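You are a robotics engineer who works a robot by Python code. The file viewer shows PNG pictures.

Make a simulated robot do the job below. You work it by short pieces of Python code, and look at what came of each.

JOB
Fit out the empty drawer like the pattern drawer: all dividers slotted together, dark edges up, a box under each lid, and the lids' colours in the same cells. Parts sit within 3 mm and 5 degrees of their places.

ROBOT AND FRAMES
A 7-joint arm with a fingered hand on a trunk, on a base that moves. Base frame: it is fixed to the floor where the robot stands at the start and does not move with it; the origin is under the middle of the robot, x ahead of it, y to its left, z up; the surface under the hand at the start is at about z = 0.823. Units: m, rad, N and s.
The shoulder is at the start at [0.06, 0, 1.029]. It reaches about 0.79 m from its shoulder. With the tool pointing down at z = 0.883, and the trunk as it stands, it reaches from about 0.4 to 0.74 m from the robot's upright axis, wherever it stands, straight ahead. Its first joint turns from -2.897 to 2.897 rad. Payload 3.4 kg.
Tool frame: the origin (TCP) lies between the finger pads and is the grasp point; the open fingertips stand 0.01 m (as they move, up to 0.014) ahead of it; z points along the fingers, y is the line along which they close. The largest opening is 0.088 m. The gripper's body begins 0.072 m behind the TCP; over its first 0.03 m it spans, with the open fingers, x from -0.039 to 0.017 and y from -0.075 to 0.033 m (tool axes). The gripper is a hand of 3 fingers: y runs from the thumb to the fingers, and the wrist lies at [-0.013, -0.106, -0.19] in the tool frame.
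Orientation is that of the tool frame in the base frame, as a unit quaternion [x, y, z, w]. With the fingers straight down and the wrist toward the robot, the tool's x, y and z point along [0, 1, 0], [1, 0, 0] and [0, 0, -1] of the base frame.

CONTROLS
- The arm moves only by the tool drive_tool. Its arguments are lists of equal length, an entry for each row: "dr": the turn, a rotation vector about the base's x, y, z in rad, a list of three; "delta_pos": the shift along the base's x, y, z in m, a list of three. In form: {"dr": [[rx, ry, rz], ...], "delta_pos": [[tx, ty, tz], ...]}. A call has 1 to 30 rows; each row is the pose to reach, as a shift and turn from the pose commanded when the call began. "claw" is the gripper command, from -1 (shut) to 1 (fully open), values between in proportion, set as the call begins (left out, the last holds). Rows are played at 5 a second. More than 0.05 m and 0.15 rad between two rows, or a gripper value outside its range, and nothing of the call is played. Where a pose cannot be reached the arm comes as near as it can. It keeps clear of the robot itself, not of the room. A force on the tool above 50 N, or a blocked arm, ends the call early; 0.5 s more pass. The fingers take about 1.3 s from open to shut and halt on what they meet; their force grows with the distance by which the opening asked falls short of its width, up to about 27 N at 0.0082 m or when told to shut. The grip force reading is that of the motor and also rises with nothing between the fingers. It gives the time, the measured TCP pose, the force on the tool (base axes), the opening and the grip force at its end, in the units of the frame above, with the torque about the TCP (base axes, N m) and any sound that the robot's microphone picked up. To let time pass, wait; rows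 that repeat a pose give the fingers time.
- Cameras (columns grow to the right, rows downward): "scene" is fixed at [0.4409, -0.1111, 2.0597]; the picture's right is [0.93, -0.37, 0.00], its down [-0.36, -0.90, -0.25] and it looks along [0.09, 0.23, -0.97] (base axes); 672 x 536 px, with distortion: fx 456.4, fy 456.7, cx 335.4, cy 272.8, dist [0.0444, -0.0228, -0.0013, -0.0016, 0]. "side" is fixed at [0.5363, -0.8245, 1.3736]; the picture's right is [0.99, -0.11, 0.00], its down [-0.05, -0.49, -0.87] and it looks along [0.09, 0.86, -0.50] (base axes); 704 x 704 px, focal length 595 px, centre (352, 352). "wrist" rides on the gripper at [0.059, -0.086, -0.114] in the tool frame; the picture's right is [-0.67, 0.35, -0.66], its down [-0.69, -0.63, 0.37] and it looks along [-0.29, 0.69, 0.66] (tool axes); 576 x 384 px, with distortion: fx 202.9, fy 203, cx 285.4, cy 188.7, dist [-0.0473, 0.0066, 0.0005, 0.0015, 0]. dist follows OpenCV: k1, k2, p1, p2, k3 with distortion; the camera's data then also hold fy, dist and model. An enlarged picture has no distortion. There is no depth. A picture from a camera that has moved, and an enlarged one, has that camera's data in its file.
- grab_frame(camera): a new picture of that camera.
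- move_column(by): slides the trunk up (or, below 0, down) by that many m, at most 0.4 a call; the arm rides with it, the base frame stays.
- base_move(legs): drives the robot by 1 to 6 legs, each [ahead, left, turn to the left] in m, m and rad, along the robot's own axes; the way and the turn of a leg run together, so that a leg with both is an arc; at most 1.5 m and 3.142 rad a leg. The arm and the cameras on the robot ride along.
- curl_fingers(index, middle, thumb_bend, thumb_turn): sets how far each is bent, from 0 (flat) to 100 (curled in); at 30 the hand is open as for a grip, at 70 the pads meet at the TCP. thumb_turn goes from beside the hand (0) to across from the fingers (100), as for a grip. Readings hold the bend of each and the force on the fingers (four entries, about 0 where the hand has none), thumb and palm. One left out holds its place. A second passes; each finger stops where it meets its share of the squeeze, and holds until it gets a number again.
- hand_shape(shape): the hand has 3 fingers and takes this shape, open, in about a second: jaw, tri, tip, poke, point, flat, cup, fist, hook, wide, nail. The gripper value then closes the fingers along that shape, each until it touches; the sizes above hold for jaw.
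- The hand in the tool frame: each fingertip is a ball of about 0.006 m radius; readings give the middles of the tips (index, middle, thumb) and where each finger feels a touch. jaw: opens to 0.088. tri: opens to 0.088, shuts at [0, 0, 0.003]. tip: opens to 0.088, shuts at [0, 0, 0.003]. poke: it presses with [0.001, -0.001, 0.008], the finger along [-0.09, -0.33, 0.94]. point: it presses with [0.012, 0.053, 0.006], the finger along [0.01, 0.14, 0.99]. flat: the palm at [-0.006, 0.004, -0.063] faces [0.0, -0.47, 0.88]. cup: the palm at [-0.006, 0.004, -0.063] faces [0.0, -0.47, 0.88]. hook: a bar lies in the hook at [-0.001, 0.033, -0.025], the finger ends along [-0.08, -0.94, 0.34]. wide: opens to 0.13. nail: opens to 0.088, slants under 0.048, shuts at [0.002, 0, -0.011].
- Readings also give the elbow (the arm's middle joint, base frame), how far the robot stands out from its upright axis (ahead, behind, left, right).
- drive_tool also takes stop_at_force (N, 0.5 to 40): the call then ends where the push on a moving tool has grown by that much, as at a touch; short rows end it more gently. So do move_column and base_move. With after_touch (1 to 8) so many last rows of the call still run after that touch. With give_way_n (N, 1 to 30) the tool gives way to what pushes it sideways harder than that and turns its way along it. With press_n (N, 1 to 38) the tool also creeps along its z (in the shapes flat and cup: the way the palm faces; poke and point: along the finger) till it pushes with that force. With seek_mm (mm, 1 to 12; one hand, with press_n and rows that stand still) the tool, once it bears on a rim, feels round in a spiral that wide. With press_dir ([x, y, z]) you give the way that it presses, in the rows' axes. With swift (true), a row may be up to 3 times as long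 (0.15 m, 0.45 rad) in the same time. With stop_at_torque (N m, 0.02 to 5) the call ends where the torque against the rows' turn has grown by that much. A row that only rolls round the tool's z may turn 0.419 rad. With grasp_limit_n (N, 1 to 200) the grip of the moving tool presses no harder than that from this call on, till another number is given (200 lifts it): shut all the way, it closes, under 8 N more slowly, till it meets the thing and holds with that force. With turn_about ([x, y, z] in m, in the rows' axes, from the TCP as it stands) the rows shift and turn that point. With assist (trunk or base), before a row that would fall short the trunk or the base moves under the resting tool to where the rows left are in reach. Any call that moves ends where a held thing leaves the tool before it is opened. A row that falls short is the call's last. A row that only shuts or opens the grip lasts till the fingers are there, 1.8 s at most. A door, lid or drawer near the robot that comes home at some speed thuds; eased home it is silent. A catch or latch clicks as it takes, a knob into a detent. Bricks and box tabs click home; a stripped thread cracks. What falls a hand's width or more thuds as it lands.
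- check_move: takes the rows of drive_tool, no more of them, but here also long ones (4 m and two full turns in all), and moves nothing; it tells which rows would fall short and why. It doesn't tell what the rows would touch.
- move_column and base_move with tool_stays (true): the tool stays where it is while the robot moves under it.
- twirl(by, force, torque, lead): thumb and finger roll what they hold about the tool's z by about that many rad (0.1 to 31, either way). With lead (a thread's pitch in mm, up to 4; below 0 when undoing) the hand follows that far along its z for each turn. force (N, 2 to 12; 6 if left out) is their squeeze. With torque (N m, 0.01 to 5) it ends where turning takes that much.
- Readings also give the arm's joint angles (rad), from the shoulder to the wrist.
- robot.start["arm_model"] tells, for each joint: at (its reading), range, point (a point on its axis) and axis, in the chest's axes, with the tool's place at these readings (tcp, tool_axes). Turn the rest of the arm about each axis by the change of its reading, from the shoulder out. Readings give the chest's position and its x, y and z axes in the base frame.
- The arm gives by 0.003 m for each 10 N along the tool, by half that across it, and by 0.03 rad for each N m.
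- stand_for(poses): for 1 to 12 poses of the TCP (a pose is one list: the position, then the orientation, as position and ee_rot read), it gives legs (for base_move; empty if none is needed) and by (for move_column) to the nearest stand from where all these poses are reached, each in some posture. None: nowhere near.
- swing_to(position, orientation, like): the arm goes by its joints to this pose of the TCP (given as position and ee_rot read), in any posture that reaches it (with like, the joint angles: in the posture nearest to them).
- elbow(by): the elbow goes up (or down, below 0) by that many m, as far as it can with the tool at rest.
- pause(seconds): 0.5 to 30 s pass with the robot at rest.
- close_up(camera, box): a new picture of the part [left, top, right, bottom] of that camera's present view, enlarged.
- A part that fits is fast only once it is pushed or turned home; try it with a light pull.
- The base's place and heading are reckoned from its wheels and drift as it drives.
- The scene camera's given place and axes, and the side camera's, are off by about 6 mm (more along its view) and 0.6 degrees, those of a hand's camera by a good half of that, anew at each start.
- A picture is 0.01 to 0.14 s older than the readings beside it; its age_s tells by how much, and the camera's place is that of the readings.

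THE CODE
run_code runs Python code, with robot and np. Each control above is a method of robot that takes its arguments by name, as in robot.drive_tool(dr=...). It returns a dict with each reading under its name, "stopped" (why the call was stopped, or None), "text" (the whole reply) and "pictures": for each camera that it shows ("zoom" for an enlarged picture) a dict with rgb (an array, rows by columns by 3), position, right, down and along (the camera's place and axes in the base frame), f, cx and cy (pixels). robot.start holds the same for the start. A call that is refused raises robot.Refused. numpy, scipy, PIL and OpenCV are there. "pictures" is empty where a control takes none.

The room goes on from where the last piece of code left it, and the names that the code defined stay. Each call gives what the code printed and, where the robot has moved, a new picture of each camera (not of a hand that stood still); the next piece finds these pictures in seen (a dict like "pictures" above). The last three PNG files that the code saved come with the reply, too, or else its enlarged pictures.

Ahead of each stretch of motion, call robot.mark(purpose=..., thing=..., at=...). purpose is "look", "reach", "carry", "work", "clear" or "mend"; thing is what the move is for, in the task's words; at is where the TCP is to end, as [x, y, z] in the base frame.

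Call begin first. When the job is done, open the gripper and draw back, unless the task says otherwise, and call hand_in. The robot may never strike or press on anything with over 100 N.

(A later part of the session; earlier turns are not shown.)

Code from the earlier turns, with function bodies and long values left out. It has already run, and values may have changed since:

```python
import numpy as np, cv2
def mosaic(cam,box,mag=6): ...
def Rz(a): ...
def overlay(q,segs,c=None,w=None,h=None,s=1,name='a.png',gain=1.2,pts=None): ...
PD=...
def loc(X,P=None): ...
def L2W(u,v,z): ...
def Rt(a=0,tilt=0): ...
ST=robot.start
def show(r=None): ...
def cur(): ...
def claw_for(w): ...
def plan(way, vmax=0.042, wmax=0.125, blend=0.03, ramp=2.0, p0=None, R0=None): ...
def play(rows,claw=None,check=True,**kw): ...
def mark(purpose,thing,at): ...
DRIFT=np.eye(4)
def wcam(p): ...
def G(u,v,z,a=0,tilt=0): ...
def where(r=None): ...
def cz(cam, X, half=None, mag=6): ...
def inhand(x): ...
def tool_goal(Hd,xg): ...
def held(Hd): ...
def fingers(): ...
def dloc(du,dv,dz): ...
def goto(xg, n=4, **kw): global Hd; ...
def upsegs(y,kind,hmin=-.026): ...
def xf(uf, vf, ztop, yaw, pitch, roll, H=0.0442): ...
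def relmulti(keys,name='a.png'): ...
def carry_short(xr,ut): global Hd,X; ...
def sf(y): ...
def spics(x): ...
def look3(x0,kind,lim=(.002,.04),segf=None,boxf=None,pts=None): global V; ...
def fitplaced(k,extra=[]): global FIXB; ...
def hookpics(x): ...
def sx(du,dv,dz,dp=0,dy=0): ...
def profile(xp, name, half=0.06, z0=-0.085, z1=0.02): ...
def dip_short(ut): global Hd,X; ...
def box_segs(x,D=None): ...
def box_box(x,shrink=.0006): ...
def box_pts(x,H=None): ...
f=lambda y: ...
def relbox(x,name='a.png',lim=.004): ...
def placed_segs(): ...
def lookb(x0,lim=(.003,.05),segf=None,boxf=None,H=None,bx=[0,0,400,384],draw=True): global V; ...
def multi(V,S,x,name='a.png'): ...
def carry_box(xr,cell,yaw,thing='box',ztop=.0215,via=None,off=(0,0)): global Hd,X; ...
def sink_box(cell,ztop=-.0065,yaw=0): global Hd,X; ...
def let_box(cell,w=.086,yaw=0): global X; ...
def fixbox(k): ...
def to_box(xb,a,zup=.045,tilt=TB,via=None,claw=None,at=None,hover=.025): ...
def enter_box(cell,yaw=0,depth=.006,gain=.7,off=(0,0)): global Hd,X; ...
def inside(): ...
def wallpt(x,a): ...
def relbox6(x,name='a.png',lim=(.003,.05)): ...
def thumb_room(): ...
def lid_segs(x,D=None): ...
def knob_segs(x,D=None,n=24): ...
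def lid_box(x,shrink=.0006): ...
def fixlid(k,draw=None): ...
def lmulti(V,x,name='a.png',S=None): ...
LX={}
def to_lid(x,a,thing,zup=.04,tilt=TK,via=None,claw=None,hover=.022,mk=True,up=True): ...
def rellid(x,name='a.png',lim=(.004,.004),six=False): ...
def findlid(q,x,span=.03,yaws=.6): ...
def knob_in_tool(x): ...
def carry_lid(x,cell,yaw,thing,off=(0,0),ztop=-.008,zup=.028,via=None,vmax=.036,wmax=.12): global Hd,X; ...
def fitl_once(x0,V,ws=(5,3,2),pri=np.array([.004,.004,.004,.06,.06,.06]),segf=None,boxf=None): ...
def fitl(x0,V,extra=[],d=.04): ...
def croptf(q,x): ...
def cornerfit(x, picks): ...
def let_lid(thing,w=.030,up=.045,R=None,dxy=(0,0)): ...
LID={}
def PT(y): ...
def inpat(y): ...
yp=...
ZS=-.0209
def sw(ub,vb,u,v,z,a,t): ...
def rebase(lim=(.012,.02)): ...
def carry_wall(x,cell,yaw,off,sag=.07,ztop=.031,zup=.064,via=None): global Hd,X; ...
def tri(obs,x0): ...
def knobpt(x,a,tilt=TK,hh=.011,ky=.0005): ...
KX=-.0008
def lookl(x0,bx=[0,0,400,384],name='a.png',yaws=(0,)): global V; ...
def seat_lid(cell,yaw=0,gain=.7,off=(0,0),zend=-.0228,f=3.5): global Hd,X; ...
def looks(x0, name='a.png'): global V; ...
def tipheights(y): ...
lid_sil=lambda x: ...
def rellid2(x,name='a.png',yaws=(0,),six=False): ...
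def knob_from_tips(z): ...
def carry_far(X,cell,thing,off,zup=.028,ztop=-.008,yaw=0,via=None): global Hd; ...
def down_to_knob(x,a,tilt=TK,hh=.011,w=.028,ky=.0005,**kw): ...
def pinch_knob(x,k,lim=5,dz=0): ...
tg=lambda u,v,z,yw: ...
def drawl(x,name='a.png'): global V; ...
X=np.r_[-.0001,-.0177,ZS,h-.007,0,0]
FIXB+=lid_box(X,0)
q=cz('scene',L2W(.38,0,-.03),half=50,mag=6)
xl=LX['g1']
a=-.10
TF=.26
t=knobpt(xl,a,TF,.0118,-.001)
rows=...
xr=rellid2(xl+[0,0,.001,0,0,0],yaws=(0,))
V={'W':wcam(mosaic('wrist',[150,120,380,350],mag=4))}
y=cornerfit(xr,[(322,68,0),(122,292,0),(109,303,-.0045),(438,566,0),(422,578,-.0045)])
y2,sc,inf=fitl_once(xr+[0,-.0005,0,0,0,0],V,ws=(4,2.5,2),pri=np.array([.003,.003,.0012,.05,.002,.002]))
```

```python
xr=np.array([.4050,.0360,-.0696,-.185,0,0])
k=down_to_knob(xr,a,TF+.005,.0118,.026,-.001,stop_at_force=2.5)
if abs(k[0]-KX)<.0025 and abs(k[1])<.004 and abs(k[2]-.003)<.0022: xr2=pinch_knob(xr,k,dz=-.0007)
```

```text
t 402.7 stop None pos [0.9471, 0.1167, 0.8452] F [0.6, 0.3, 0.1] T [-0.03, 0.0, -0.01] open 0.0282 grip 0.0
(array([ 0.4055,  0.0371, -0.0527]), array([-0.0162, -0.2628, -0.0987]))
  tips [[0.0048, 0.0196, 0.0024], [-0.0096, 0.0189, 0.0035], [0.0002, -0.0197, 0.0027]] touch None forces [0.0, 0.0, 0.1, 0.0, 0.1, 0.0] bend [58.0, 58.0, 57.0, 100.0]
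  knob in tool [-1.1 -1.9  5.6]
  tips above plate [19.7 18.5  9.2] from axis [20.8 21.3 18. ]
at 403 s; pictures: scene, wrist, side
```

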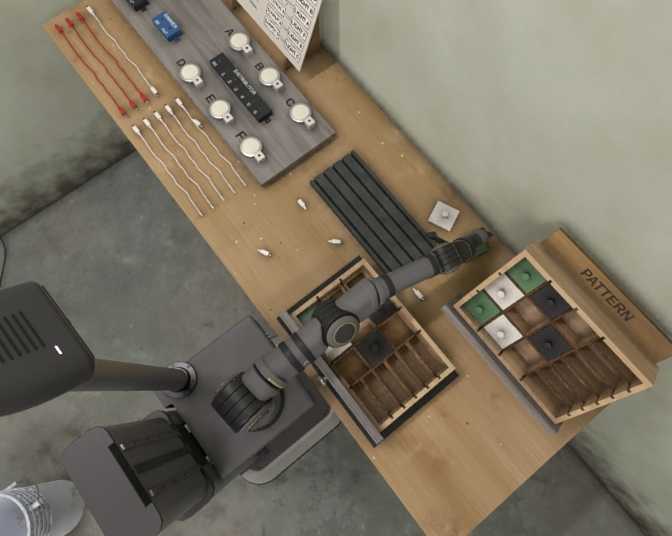

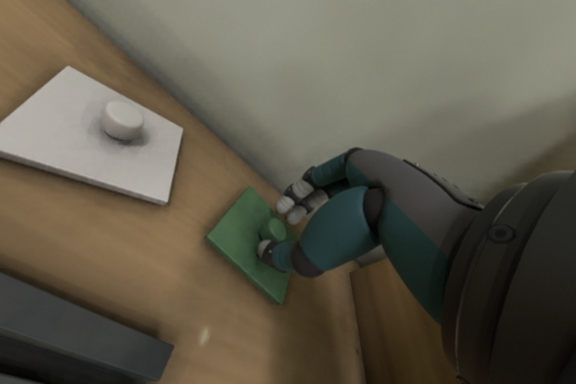

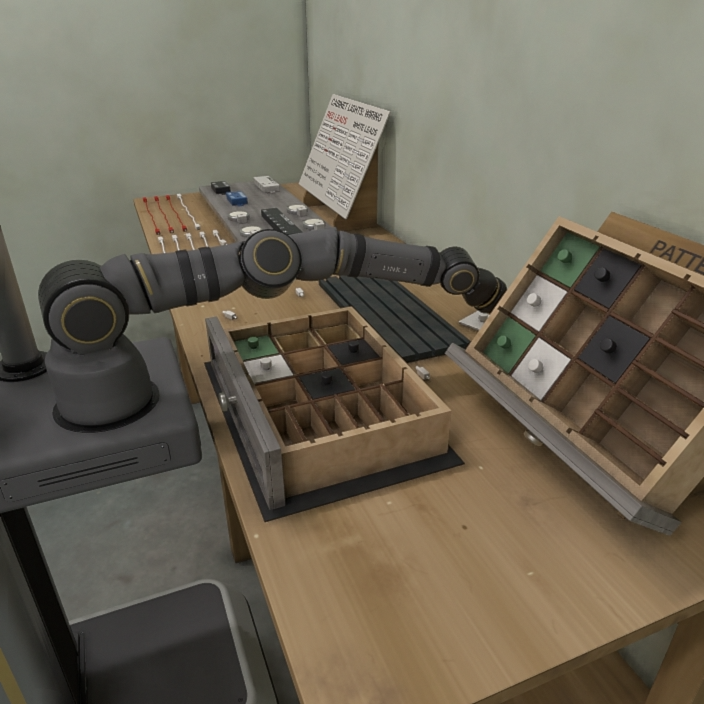

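```python
r=play([dloc(0,0,-.0013),dloc(0,0,-.0026)],stop_at_force=1.8);show();print(where());fingers()
k=knob_in_tool(xr);tipheights(xr)
xq=rellid2(xr);knob_in_tool(xq);tipheights(xq)
```

```text
t 404.1 stop stopped in row 2: the force on the tool changed by as much as was asked; the commanded pose now lies on the row's line, as far along as the tool got pos [0.9476, 0.1167, 0.843] F [-0.3, 0.5, 2.3] T [-0.01, 0.04, 0.01] open 0.0262 grip 0.0
(array([ 0.406 ,  0.0369, -0.0549]), array([-0.0162, -0.2629, -0.1016]))
  tips [[0.0048, 0.0196, 0.0024], [-0.0096, 0.0189, 0.0035], [-0.0005, -0.0192, 0.0029]] touch [None, None, [0.0027, -0.0225, 0.0101]] forces [0.0, 0.1, 0.1, 0.1, 1.8, 0.0] bend [58.0, 58.0, 59.0, 100.0]
  knob in tool [-1.  -1.8  3.3]
  tips above plate [17.5 16.3  6.9] from axis [21.2 21.8 16.9]
  pose [ 404.2   35.   -69.6 -183.6    2.2   -6.8] change [-0.8 -1.  -0.   1.4  2.2 -6.8] [(83, [0.0, 0.0]), (83, [-0.7, 1.1]), (75, [0.3, 3.7])]
  knob in tool [-2.1 -2.5  3.2]
  tips above plate [17.5 16.3  6.9] from axis [22.2 22.  16.3]
at 404 s; pictures: scene, wrist, side, a.png
```

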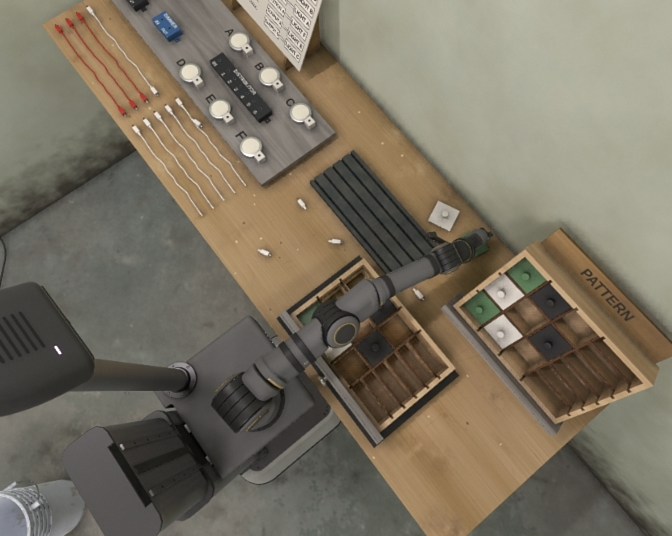

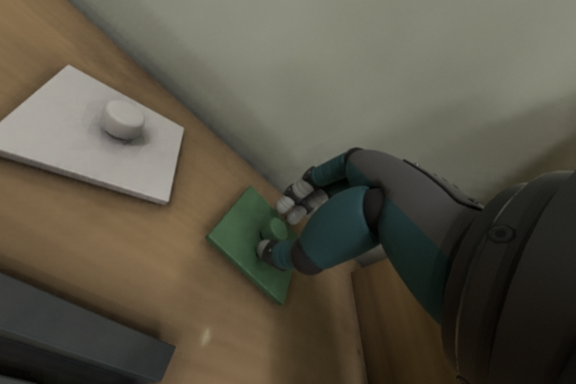

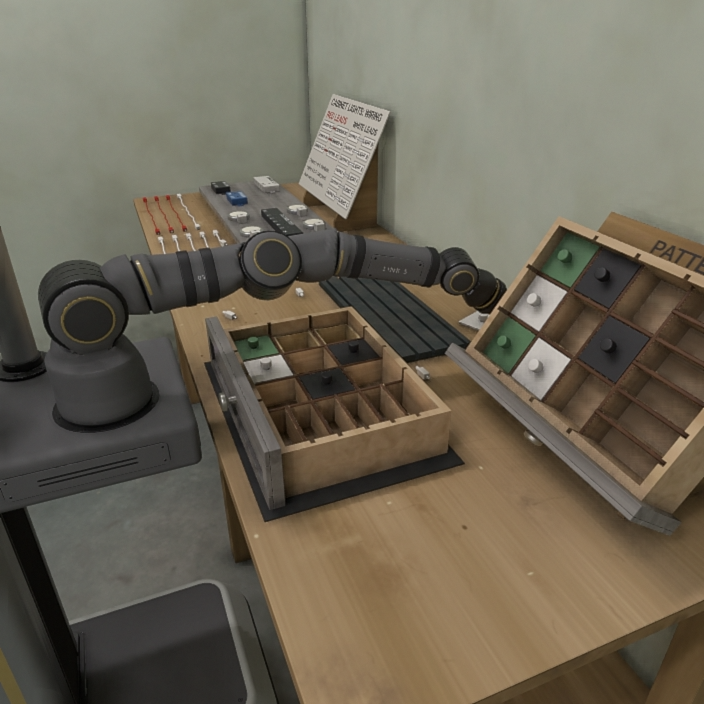

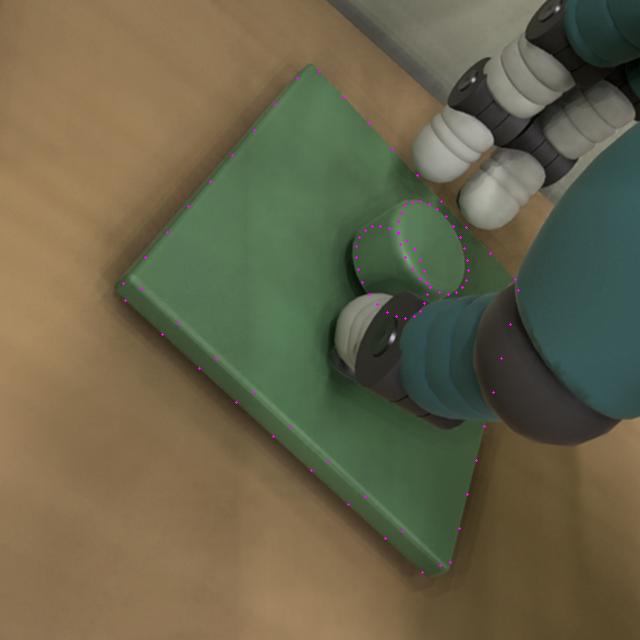

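```python
xr2=pinch_knob(xr,np.array([-.0016,0,0]),dz=-.0003)
```

```text
t 405.9 stop None pos [0.9476, 0.1147, 0.8434] F [-0.2, -0.4, -0.3] T [-0.01, -0.01, 0.0] open 0.0111 grip 3.8
  tips [[0.0057, 0.0143, 0.0043], [-0.0093, 0.0102, 0.003], [-0.0004, -0.0115, 0.0031]] touch [[0.0037, 0.01, 0.0022], [-0.0063, 0.007, 0.0031], [0.0011, -0.008, 0.0036]] forces [2.7, 1.2, 0.0, 0.0, 3.8, 0.1] bend [63.0, 66.0, 65.0, 100.0]
  knob in tool [1.  1.5 4.7]
  tips above plate [14.6 14.9  9.1] from axis [13.1 13.  13.1]
  pose [ 407.1   36.4  -68.9 -182.3    0.2   -5.2] change [-1.1  0.7  0.7  2.7  0.2 -5.2] [(87, [0.0, 0.0]), (87, [-0.0, -0.0]), (87, [0.8, -1.1]), (86, [-0.4, -0.7])]
at 406 s; pictures: scene, wrist, side, a.png
```

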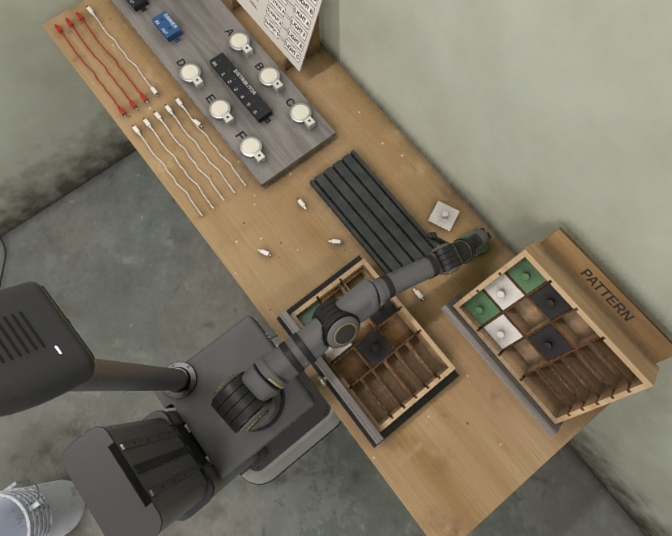

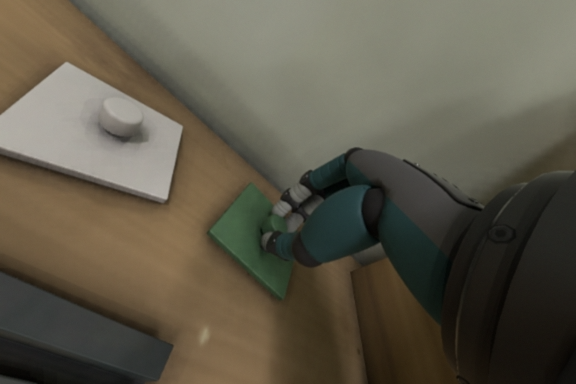

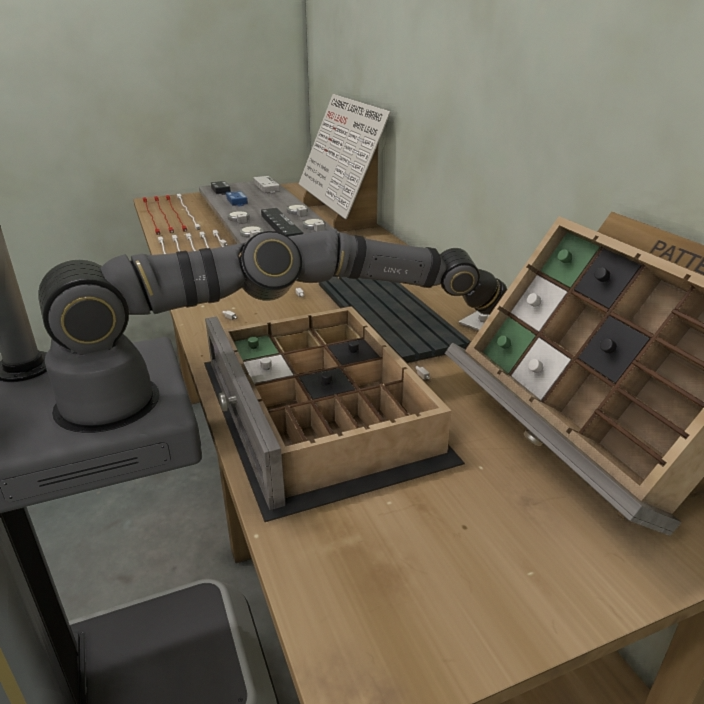

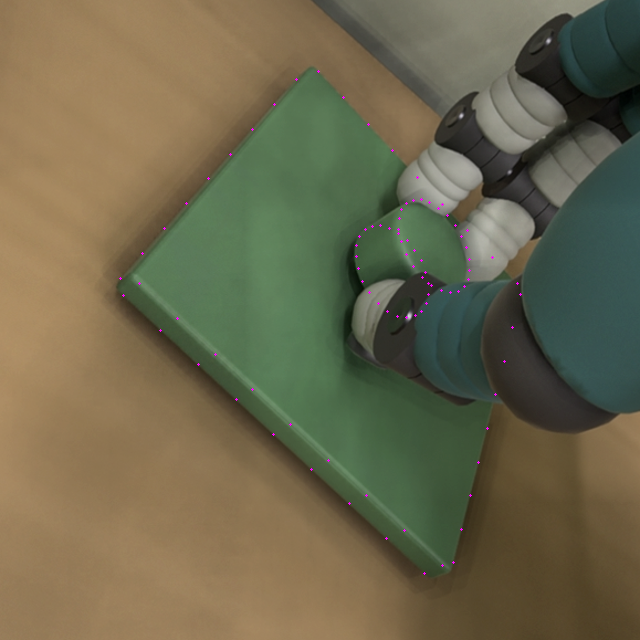

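```python
X=np.r_[xr2[:2],-.0693,xr2[3],0,0];Hd=inhand(X)
mark('carry','green lid',G(.076,.134,-.006)[0])
p0,R0=cur();r=play(plan([(p0+np.array(dloc(-.004,0,.03))[:3],R0)],vmax=.016,ramp=1.5));show();fingers()
x0=held(Hd);xq=rellid2(x0,yaws=(0,-.05,.05),six=True);knob_in_tool(xq);knob_in_tool(np.r_[knob_from_tips(x0[2]),x0[3:]])
```

```text
t 407.1 stop None pos [0.9437, 0.114, 0.8728] F [-0.2, 0.7, 0.0] T [-0.02, -0.01, -0.01] open 0.0122 grip 4.5
  tips [[0.0043, 0.0133, 0.0032], [-0.0093, 0.0102, 0.003], [0.0, -0.0118, 0.0022]] touch [[0.004, 0.0108, 0.0026], [-0.0063, 0.0073, 0.003], [0.0013, -0.0085, 0.0043]] forces [3.2, 1.1, 0.0, 0.1, 4.1, 0.0] bend [63.0, 67.0, 65.0, 100.0]
  pose [ 405.3   36.4  -41.5 -186.2  -17.7   -4.3] change [  2.1  -0.5  -1.6  -4.1 -19.1  -2.9] [(78, [0.0, 0.0]), (78, [-0.0, 0.0]), (78, [-0.0, 0.0]), (78, [-0.0, 0.0])]
  knob in tool [1.6 2.1 6.2]
  knob in tool [-0.   0.7  4.1]
at 407 s; pictures: scene, wrist, side, a.png
```

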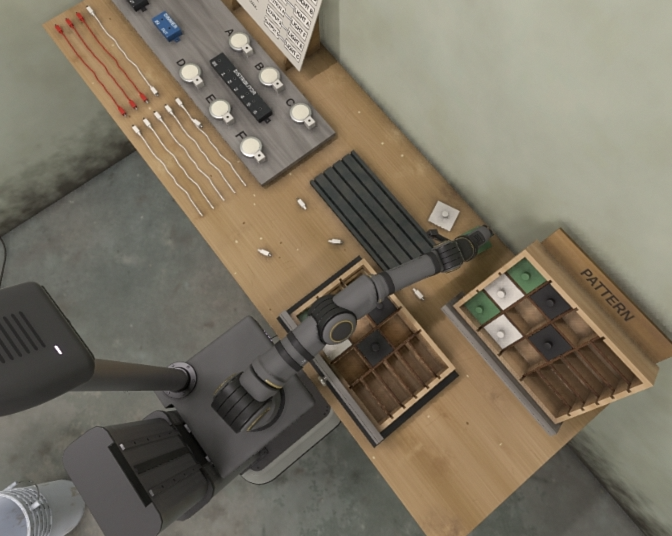

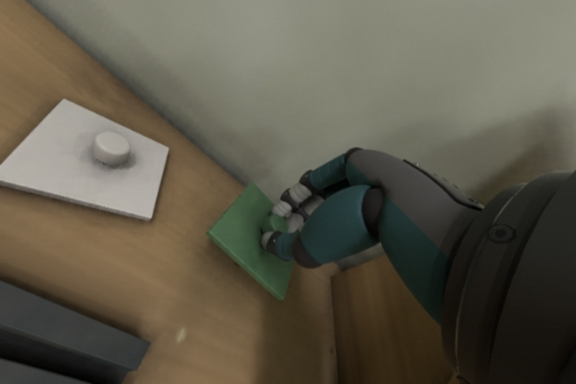

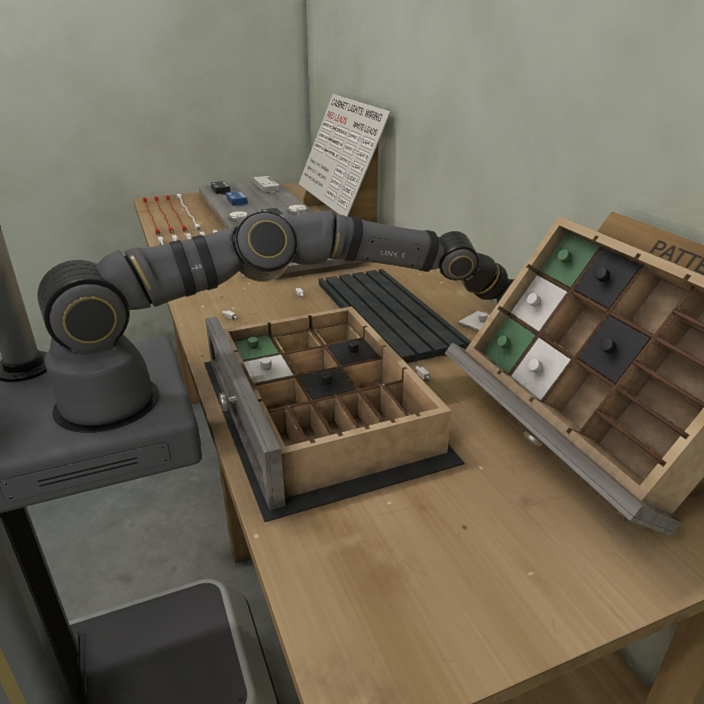

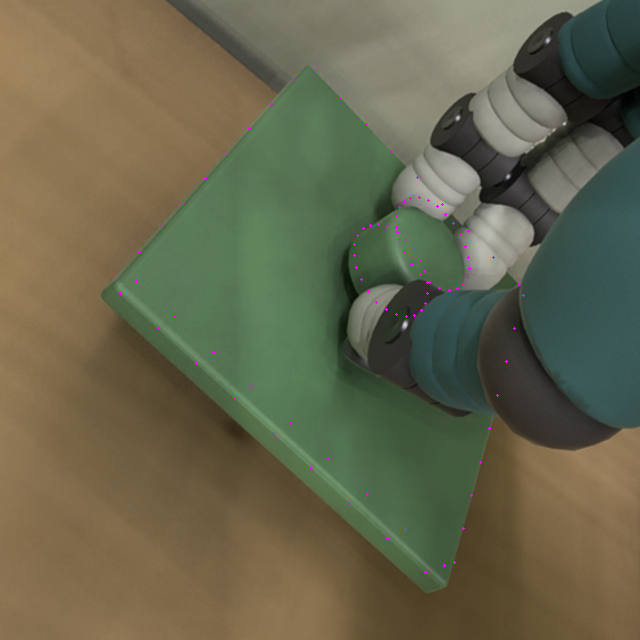

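```python
X=x0.copy();X[5]=-.04;X[2]-=.0007
Hd=inhand(X);p0,R0=cur();tg=lambda u,v,z:tool_goal(Hd,np.array([u,v,z,0,0,0]))
u,v=.076-.009,.134-.009
way=[(p0+np.array(dloc(-.03,.008,.06))[:3],R0),tg(u,v,.028),tg(u,v,-.007)]
rows=plan(way,blend=[.04,.02],vmax=.036,wmax=.11,ramp=3);print(len(rows))
path=np.array([loc((DRIFT@np.r_[p0+r_[:3],1])[:3])-[0,0,.0225] for r_ in rows]);print(np.round(path,3).tolist())
over=(path[:,0]<.175)&(np.hypot(path[:,0]-u,path[:,1]-v)>.012);assert path[over,2].min()>.009
r=play(rows);show();print(where(),ST['joint angles']);fingers();print(np.round(held(Hd)*1000,1))
X=lookl(held(Hd),yaws=(0,-.06,.06))
```

```text
15
[[0.399, 0.036, -0.043], [0.392, 0.038, -0.028], [0.377, 0.042, -0.004], [0.349, 0.049, 0.012], [0.316, 0.058, 0.014], [0.284, 0.066, 0.015], [0.251, 0.075, 0.016], [0.219, 0.083, 0.017], [0.186, 0.092, 0.018], [0.153, 0.1, 0.019], [0.121, 0.109, 0.019], [0.088, 0.118, 0.02], [0.067, 0.123, 0.008], [0.066, 0.123, -0.008], [0.066, 0.123, -0.014]]
t 411.5 stop None pos [0.597, 0.1058, 0.9067] F [-0.3, 1.1, -0.6] T [0.0, 0.0, -0.01] open 0.0122 grip 4.5
(array([0.0665, 0.125 , 0.0088]), array([ 0.0011, -0.2222,  0.0854])) [0.12, -0.051, 0.255, 2.515, 0.19, -0.194, -0.147]
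  tips [[0.0043, 0.0133, 0.0032], [-0.0093, 0.0102, 0.003], [0.0, -0.0118, 0.0022]] touch [[0.0046, 0.0104, 0.0033], [-0.0055, 0.0073, 0.0028], [0.0009, -0.0078, 0.004]] forces [3.3, 1.3, 0.0, 0.0, 4.0, 0.0] bend [63.0, 67.0, 65.0, 100.0]
[ 67.2 126.6  -6.8   2.2  -8.7   2.1]
  wrist n 219 med 0.31 inl 0.94 corr [ 0.0925 -0.0241  0.1761  0.1165  1.2764  0.5352]
  pose [ 67.9 126.   -5.9  -2.6 -17.3 -16.8] [135, 90, 78, 61, 60, 45] {'S': (48, 0.59), 'D': (77, 0.35), 'W': (120, 0.34)}
at 411 s; pictures: scene, wrist, side, a.png
```

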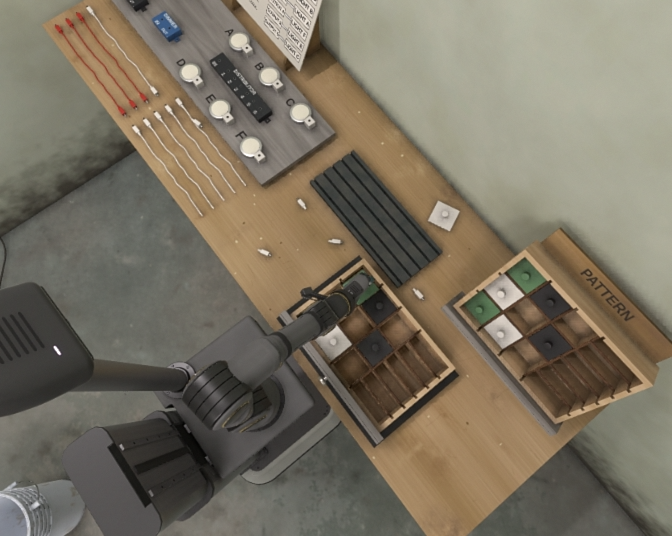

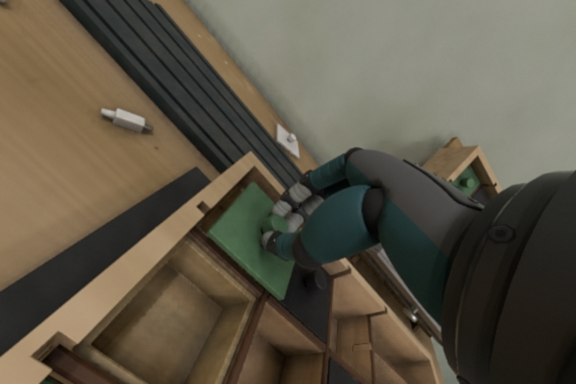

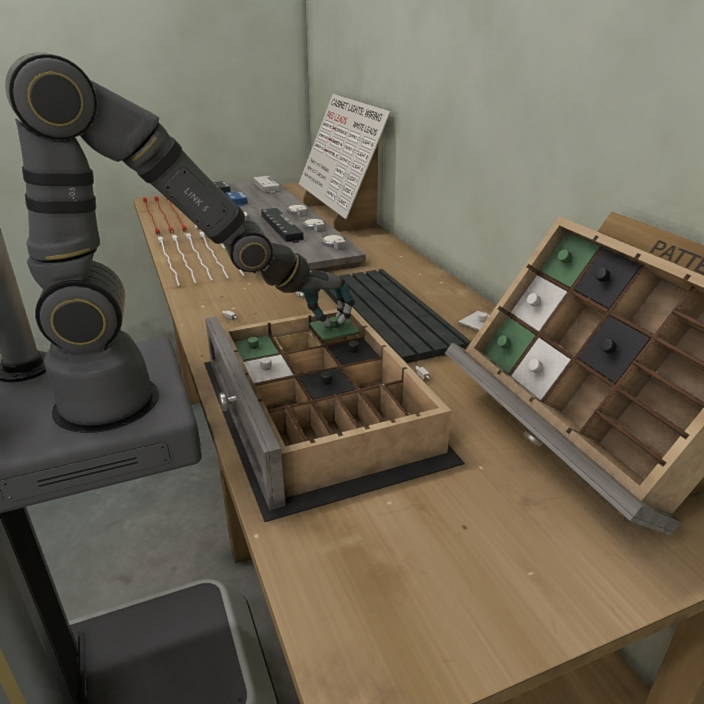

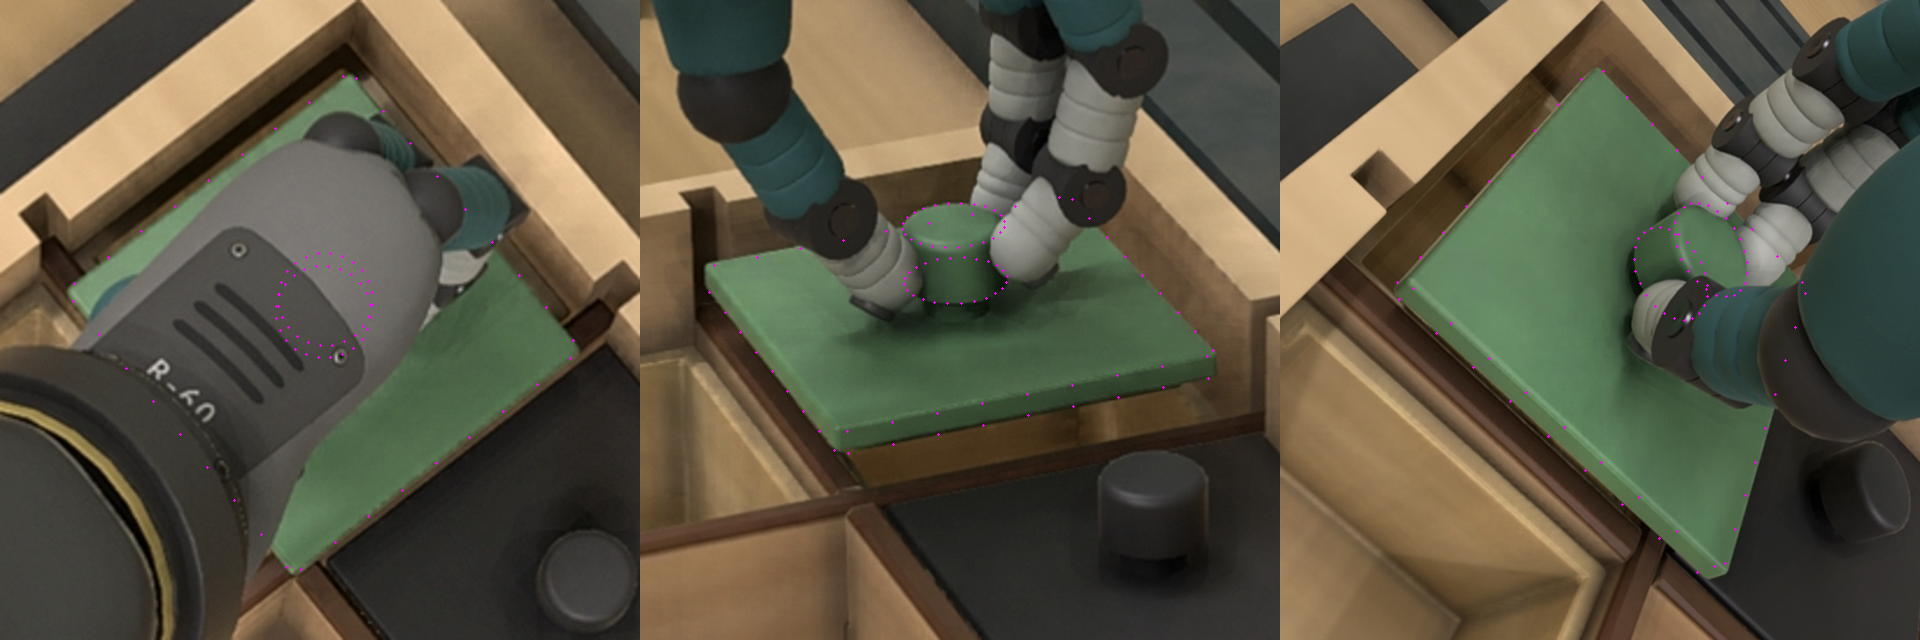

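```python
r=goto([.0745,.1322,-.0122,0,-.005,-.005],n=5,stop_at_force=3);fingers();print(np.round(held(Hd)*1000,1),ST['joint angles'])
X=lookl(held(Hd),yaws=(0,-.02,.02))
```

```text
t 412.9 stop None pos [0.6021, 0.1123, 0.8992] F [-0.3, -0.9, 0.2] T [0.01, 0.02, -0.05] open 0.0122 grip 4.9
  tips [[0.0043, 0.0133, 0.0032], [-0.0093, 0.0102, 0.003], [0.0, -0.0118, 0.0022]] touch [[0.004, 0.0093, 0.0034], [-0.0067, 0.0069, 0.0034], [0.0012, -0.0076, 0.004]] forces [3.3, 1.2, 0.1, 0.0, 3.8, 0.0] bend [63.0, 67.0, 65.0, 100.0]
[ 74.4 131.  -13.4  -2.4  -2.1  -6.8] [0.113, 0.0, 0.257, 2.485, 0.209, -0.206, -0.157]
  wrist n 204 med 0.16 inl 0.91 corr [ 0.0261 -0.0823  0.4485  0.7742  2.0076  0.4455]
  pose [ 74.4 131.  -12.   -4.3  -3.8   0.1] [147, 146, 105, 104, 98, 96] {'S': (47, 0.24), 'D': (80, 0.32), 'W': (128, 0.3)}
at 413 s; pictures: scene, wrist, side, a.png
```

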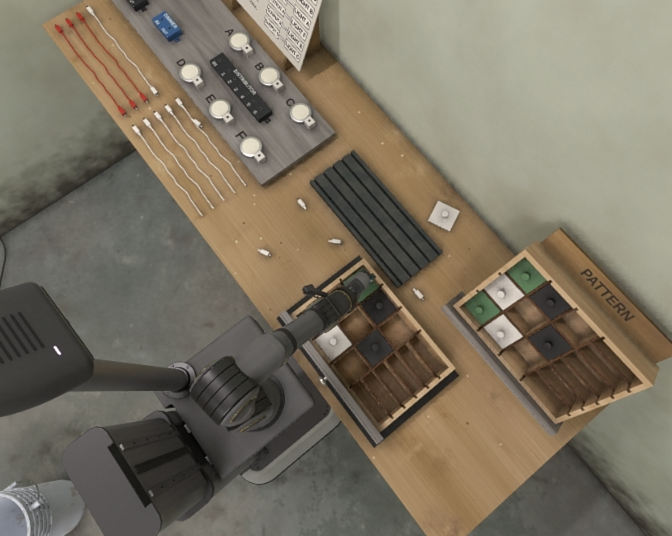

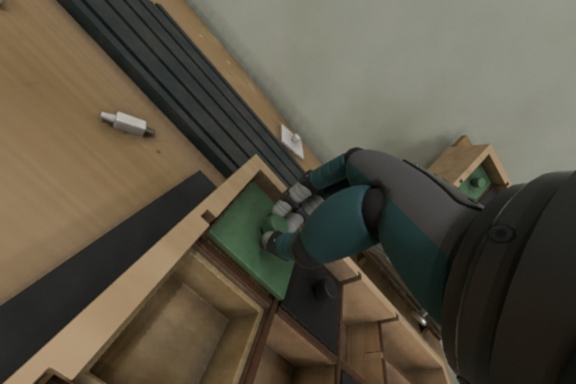

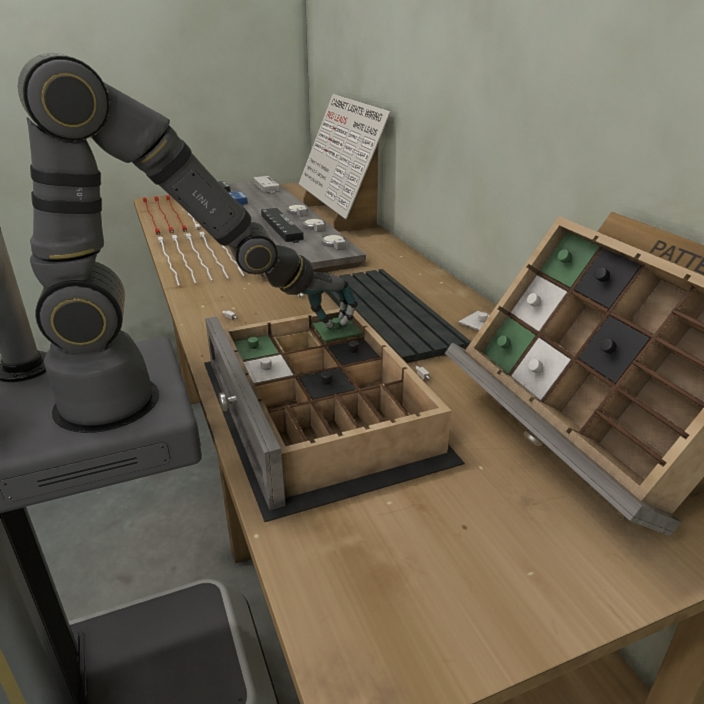

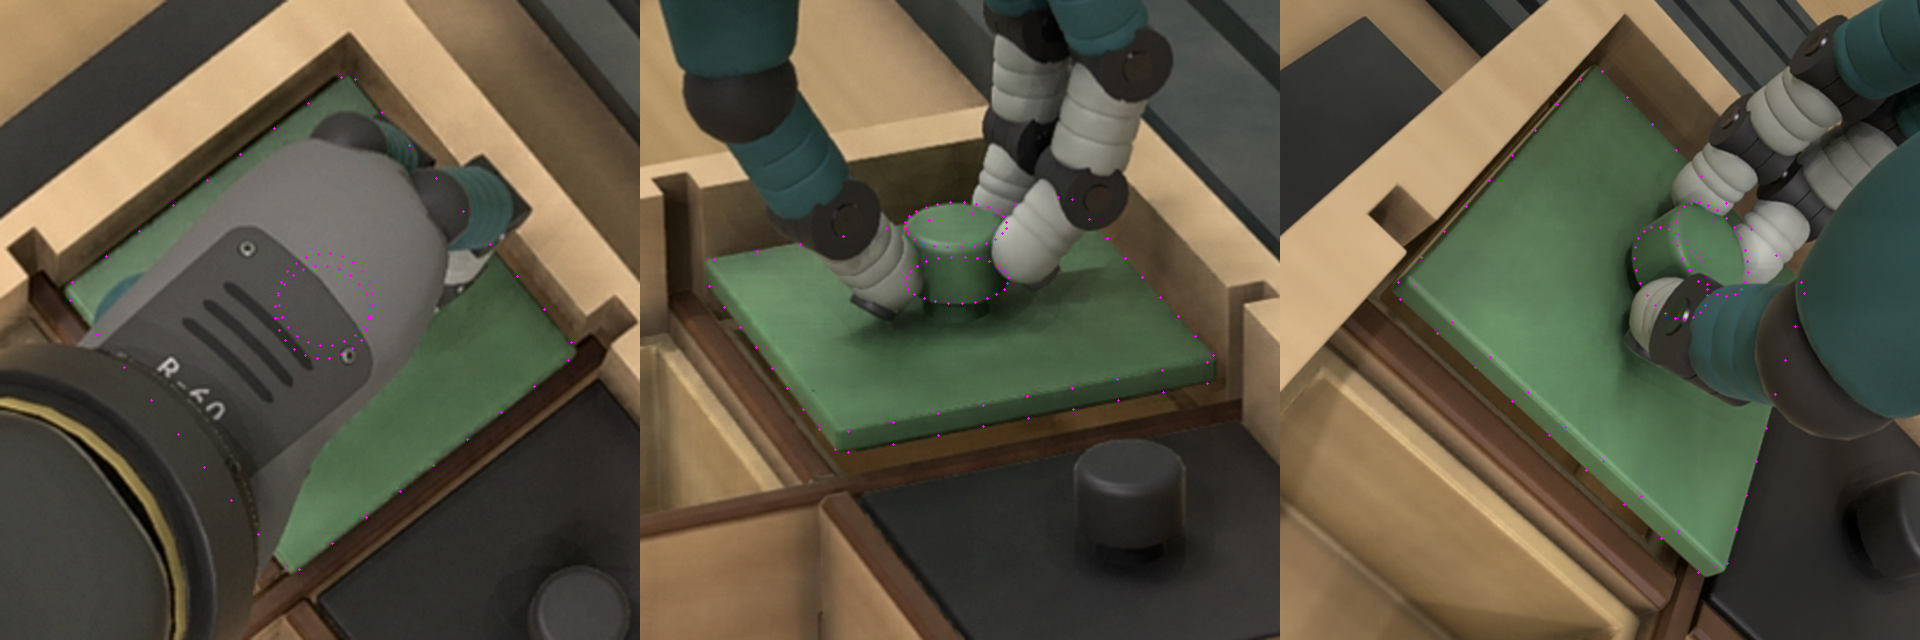

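```python
seat_lid('c1b',off=(.0002,0))
X=np.r_[.0753,.1344,ZS,0,0,0];drawl(X)
```

```text
t 414.7 stop None pos [0.6026, 0.116, 0.8909] F [-0.1, -0.1, 2.3] T [0.01, 0.0, 0.04] open 0.0122 grip 5.1
  tips [[0.0043, 0.0133, 0.0032], [-0.0093, 0.0102, 0.003], [0.0, -0.0118, 0.0022]] touch [[0.0042, 0.0106, 0.0029], [-0.0052, 0.0068, 0.0031], [0.0013, -0.008, 0.0032]] forces [3.4, 1.2, 0.0, 0.0, 4.8, 0.0] bend [63.0, 67.0, 65.0, 100.0]
  predicted [ 75.8 134.5 -20.3   3.8   2.9   3.5]
  wrist n 184 med 0.11 inl 0.95 corr [ 0.1932 -0.1727 -0.5453  1.8831 -1.522   0.7956]
at 415 s; pictures: scene, wrist, side, a.png
```

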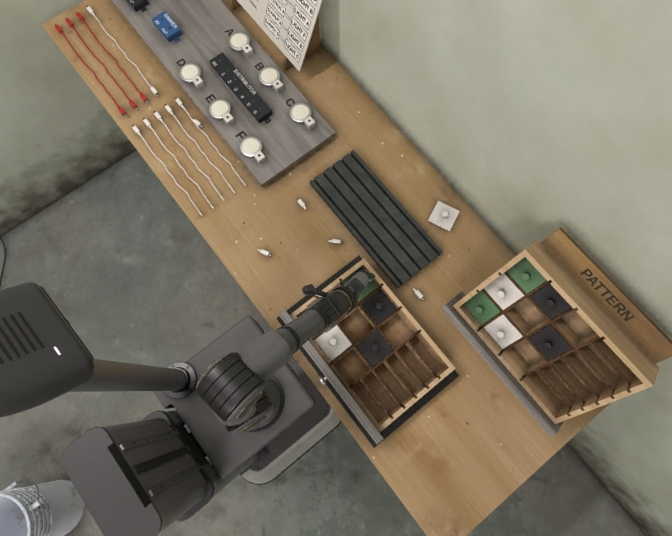

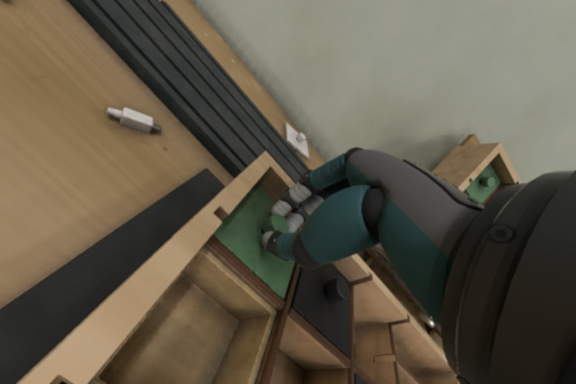

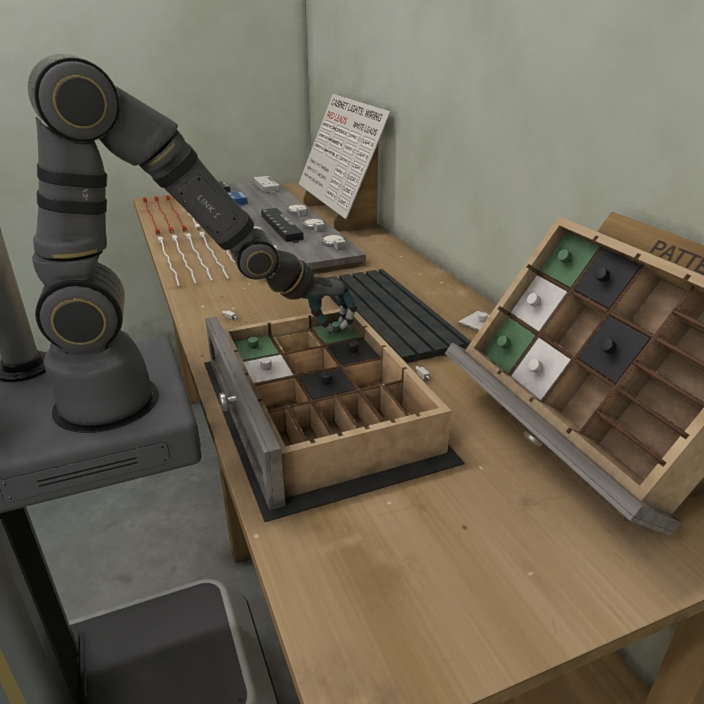

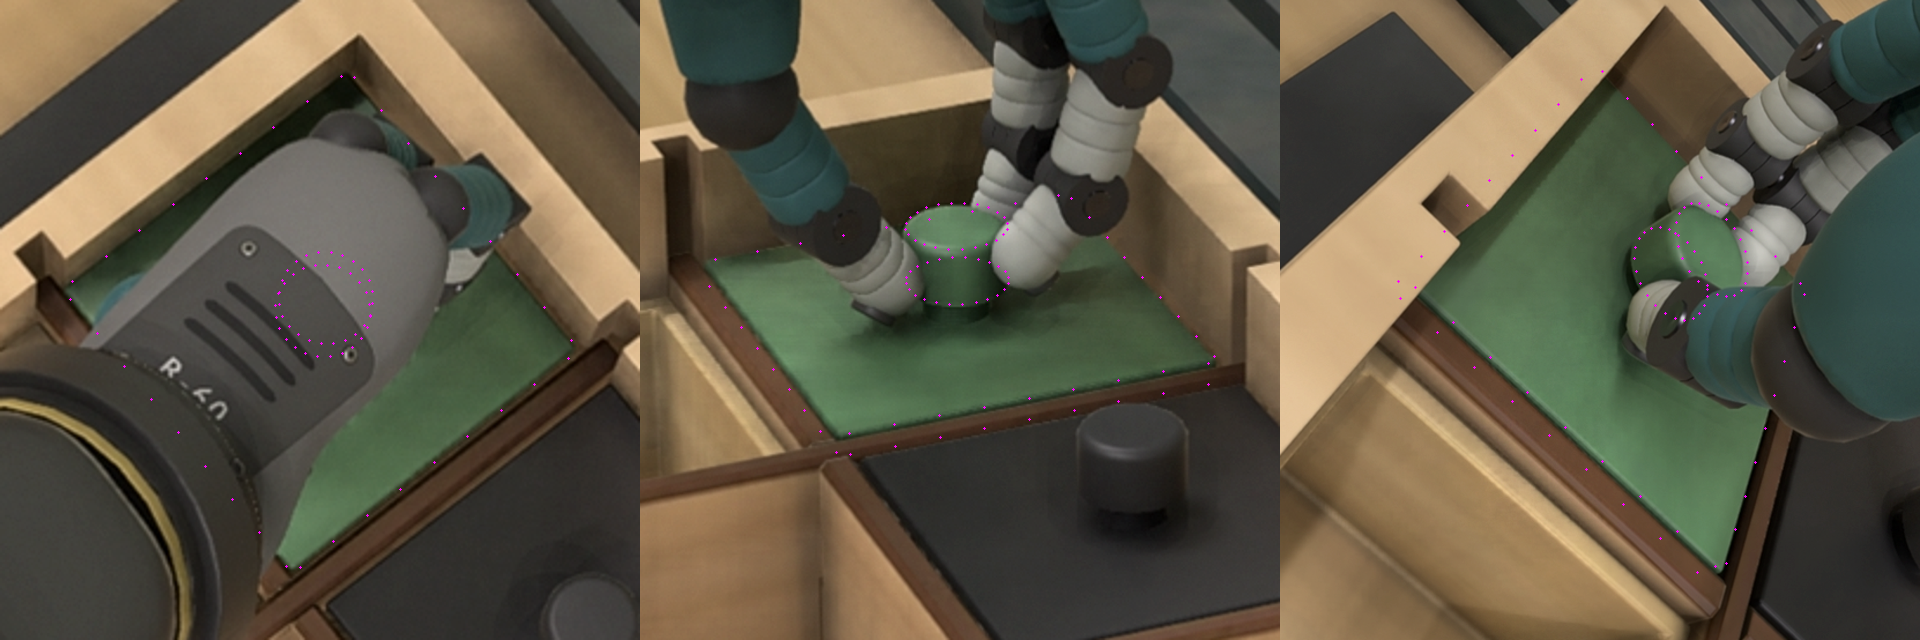

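```python
LID['c1b']=X.copy();FIXB+=lid_box(X,0)
let_lid('green lid',w=.022,up=.042,dxy=(.012,0))
xl=LX['w1']+np.array([.001,0,-.0005,0,0,0]);a=.12;TF=.255
t=knobpt(xl,a,TF,.0118,-.001);p0,R0=cur();mark('reach','white lid',G(*t)[0])
rows=plan([G(t[0]-.04,t[1]-.003,.02,a,TF),G(t[0],t[1],t[2]+.021,a,TF)],blend=[.04],vmax=.04,wmax=.135,ramp=2.5);print(len(rows))
r=play(rows,claw=claw_for(.03));show();print(where(),ST['joint angles'])
xr=rellid2(xl,yaws=(0,));knob_in_tool(xr)
xq=rellid(xl,name='b.png');knob_in_tool(xq)
```

```text
t 416.5 stop None pos [0.6132, 0.119, 0.9302] F [-0.7, 0.1, -0.4] T [-0.01, -0.01, -0.02] open 0.0217 grip 0.1
(array([0.0857, 0.1332, 0.0323]), array([ 0.0231, -0.2082,  0.091 ]))
11
t 419.3 stop None pos [0.9077, 0.2232, 0.8664] F [-0.8, 0.3, -0.1] T [0.0, 0.01, -0.03] open 0.0299 grip 0.0
(array([ 0.3976,  0.1503, -0.0315]), array([ 0.0151, -0.2545,  0.1192])) [-0.202, 1.318, -0.412, 0.522, 0.627, 0.456, -0.269]
  pose [397.9 150.8 -70.8 408.5  -0.2   3.5] change [-0.4  0.9 -1.6  0.5 -0.2  3.5] [(107, [0.0, 0.0]), (97, [0.8, -1.5]), (67, [1.9, -4.0])]
  knob in tool [ 0.4 -6.8 27.4]
   {'W': (156, 0.42, 0.93)}
  pose [397.7 150.8 -70.7 410.7   0.    0. ]  seen - known mm [-0.6   0.93 -1.48  2.7   0.    0.  ]
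  knob in tool [ 0.5 -7.  27.3]
at 419 s; pictures: scene, wrist, side, a.png, b.png
```

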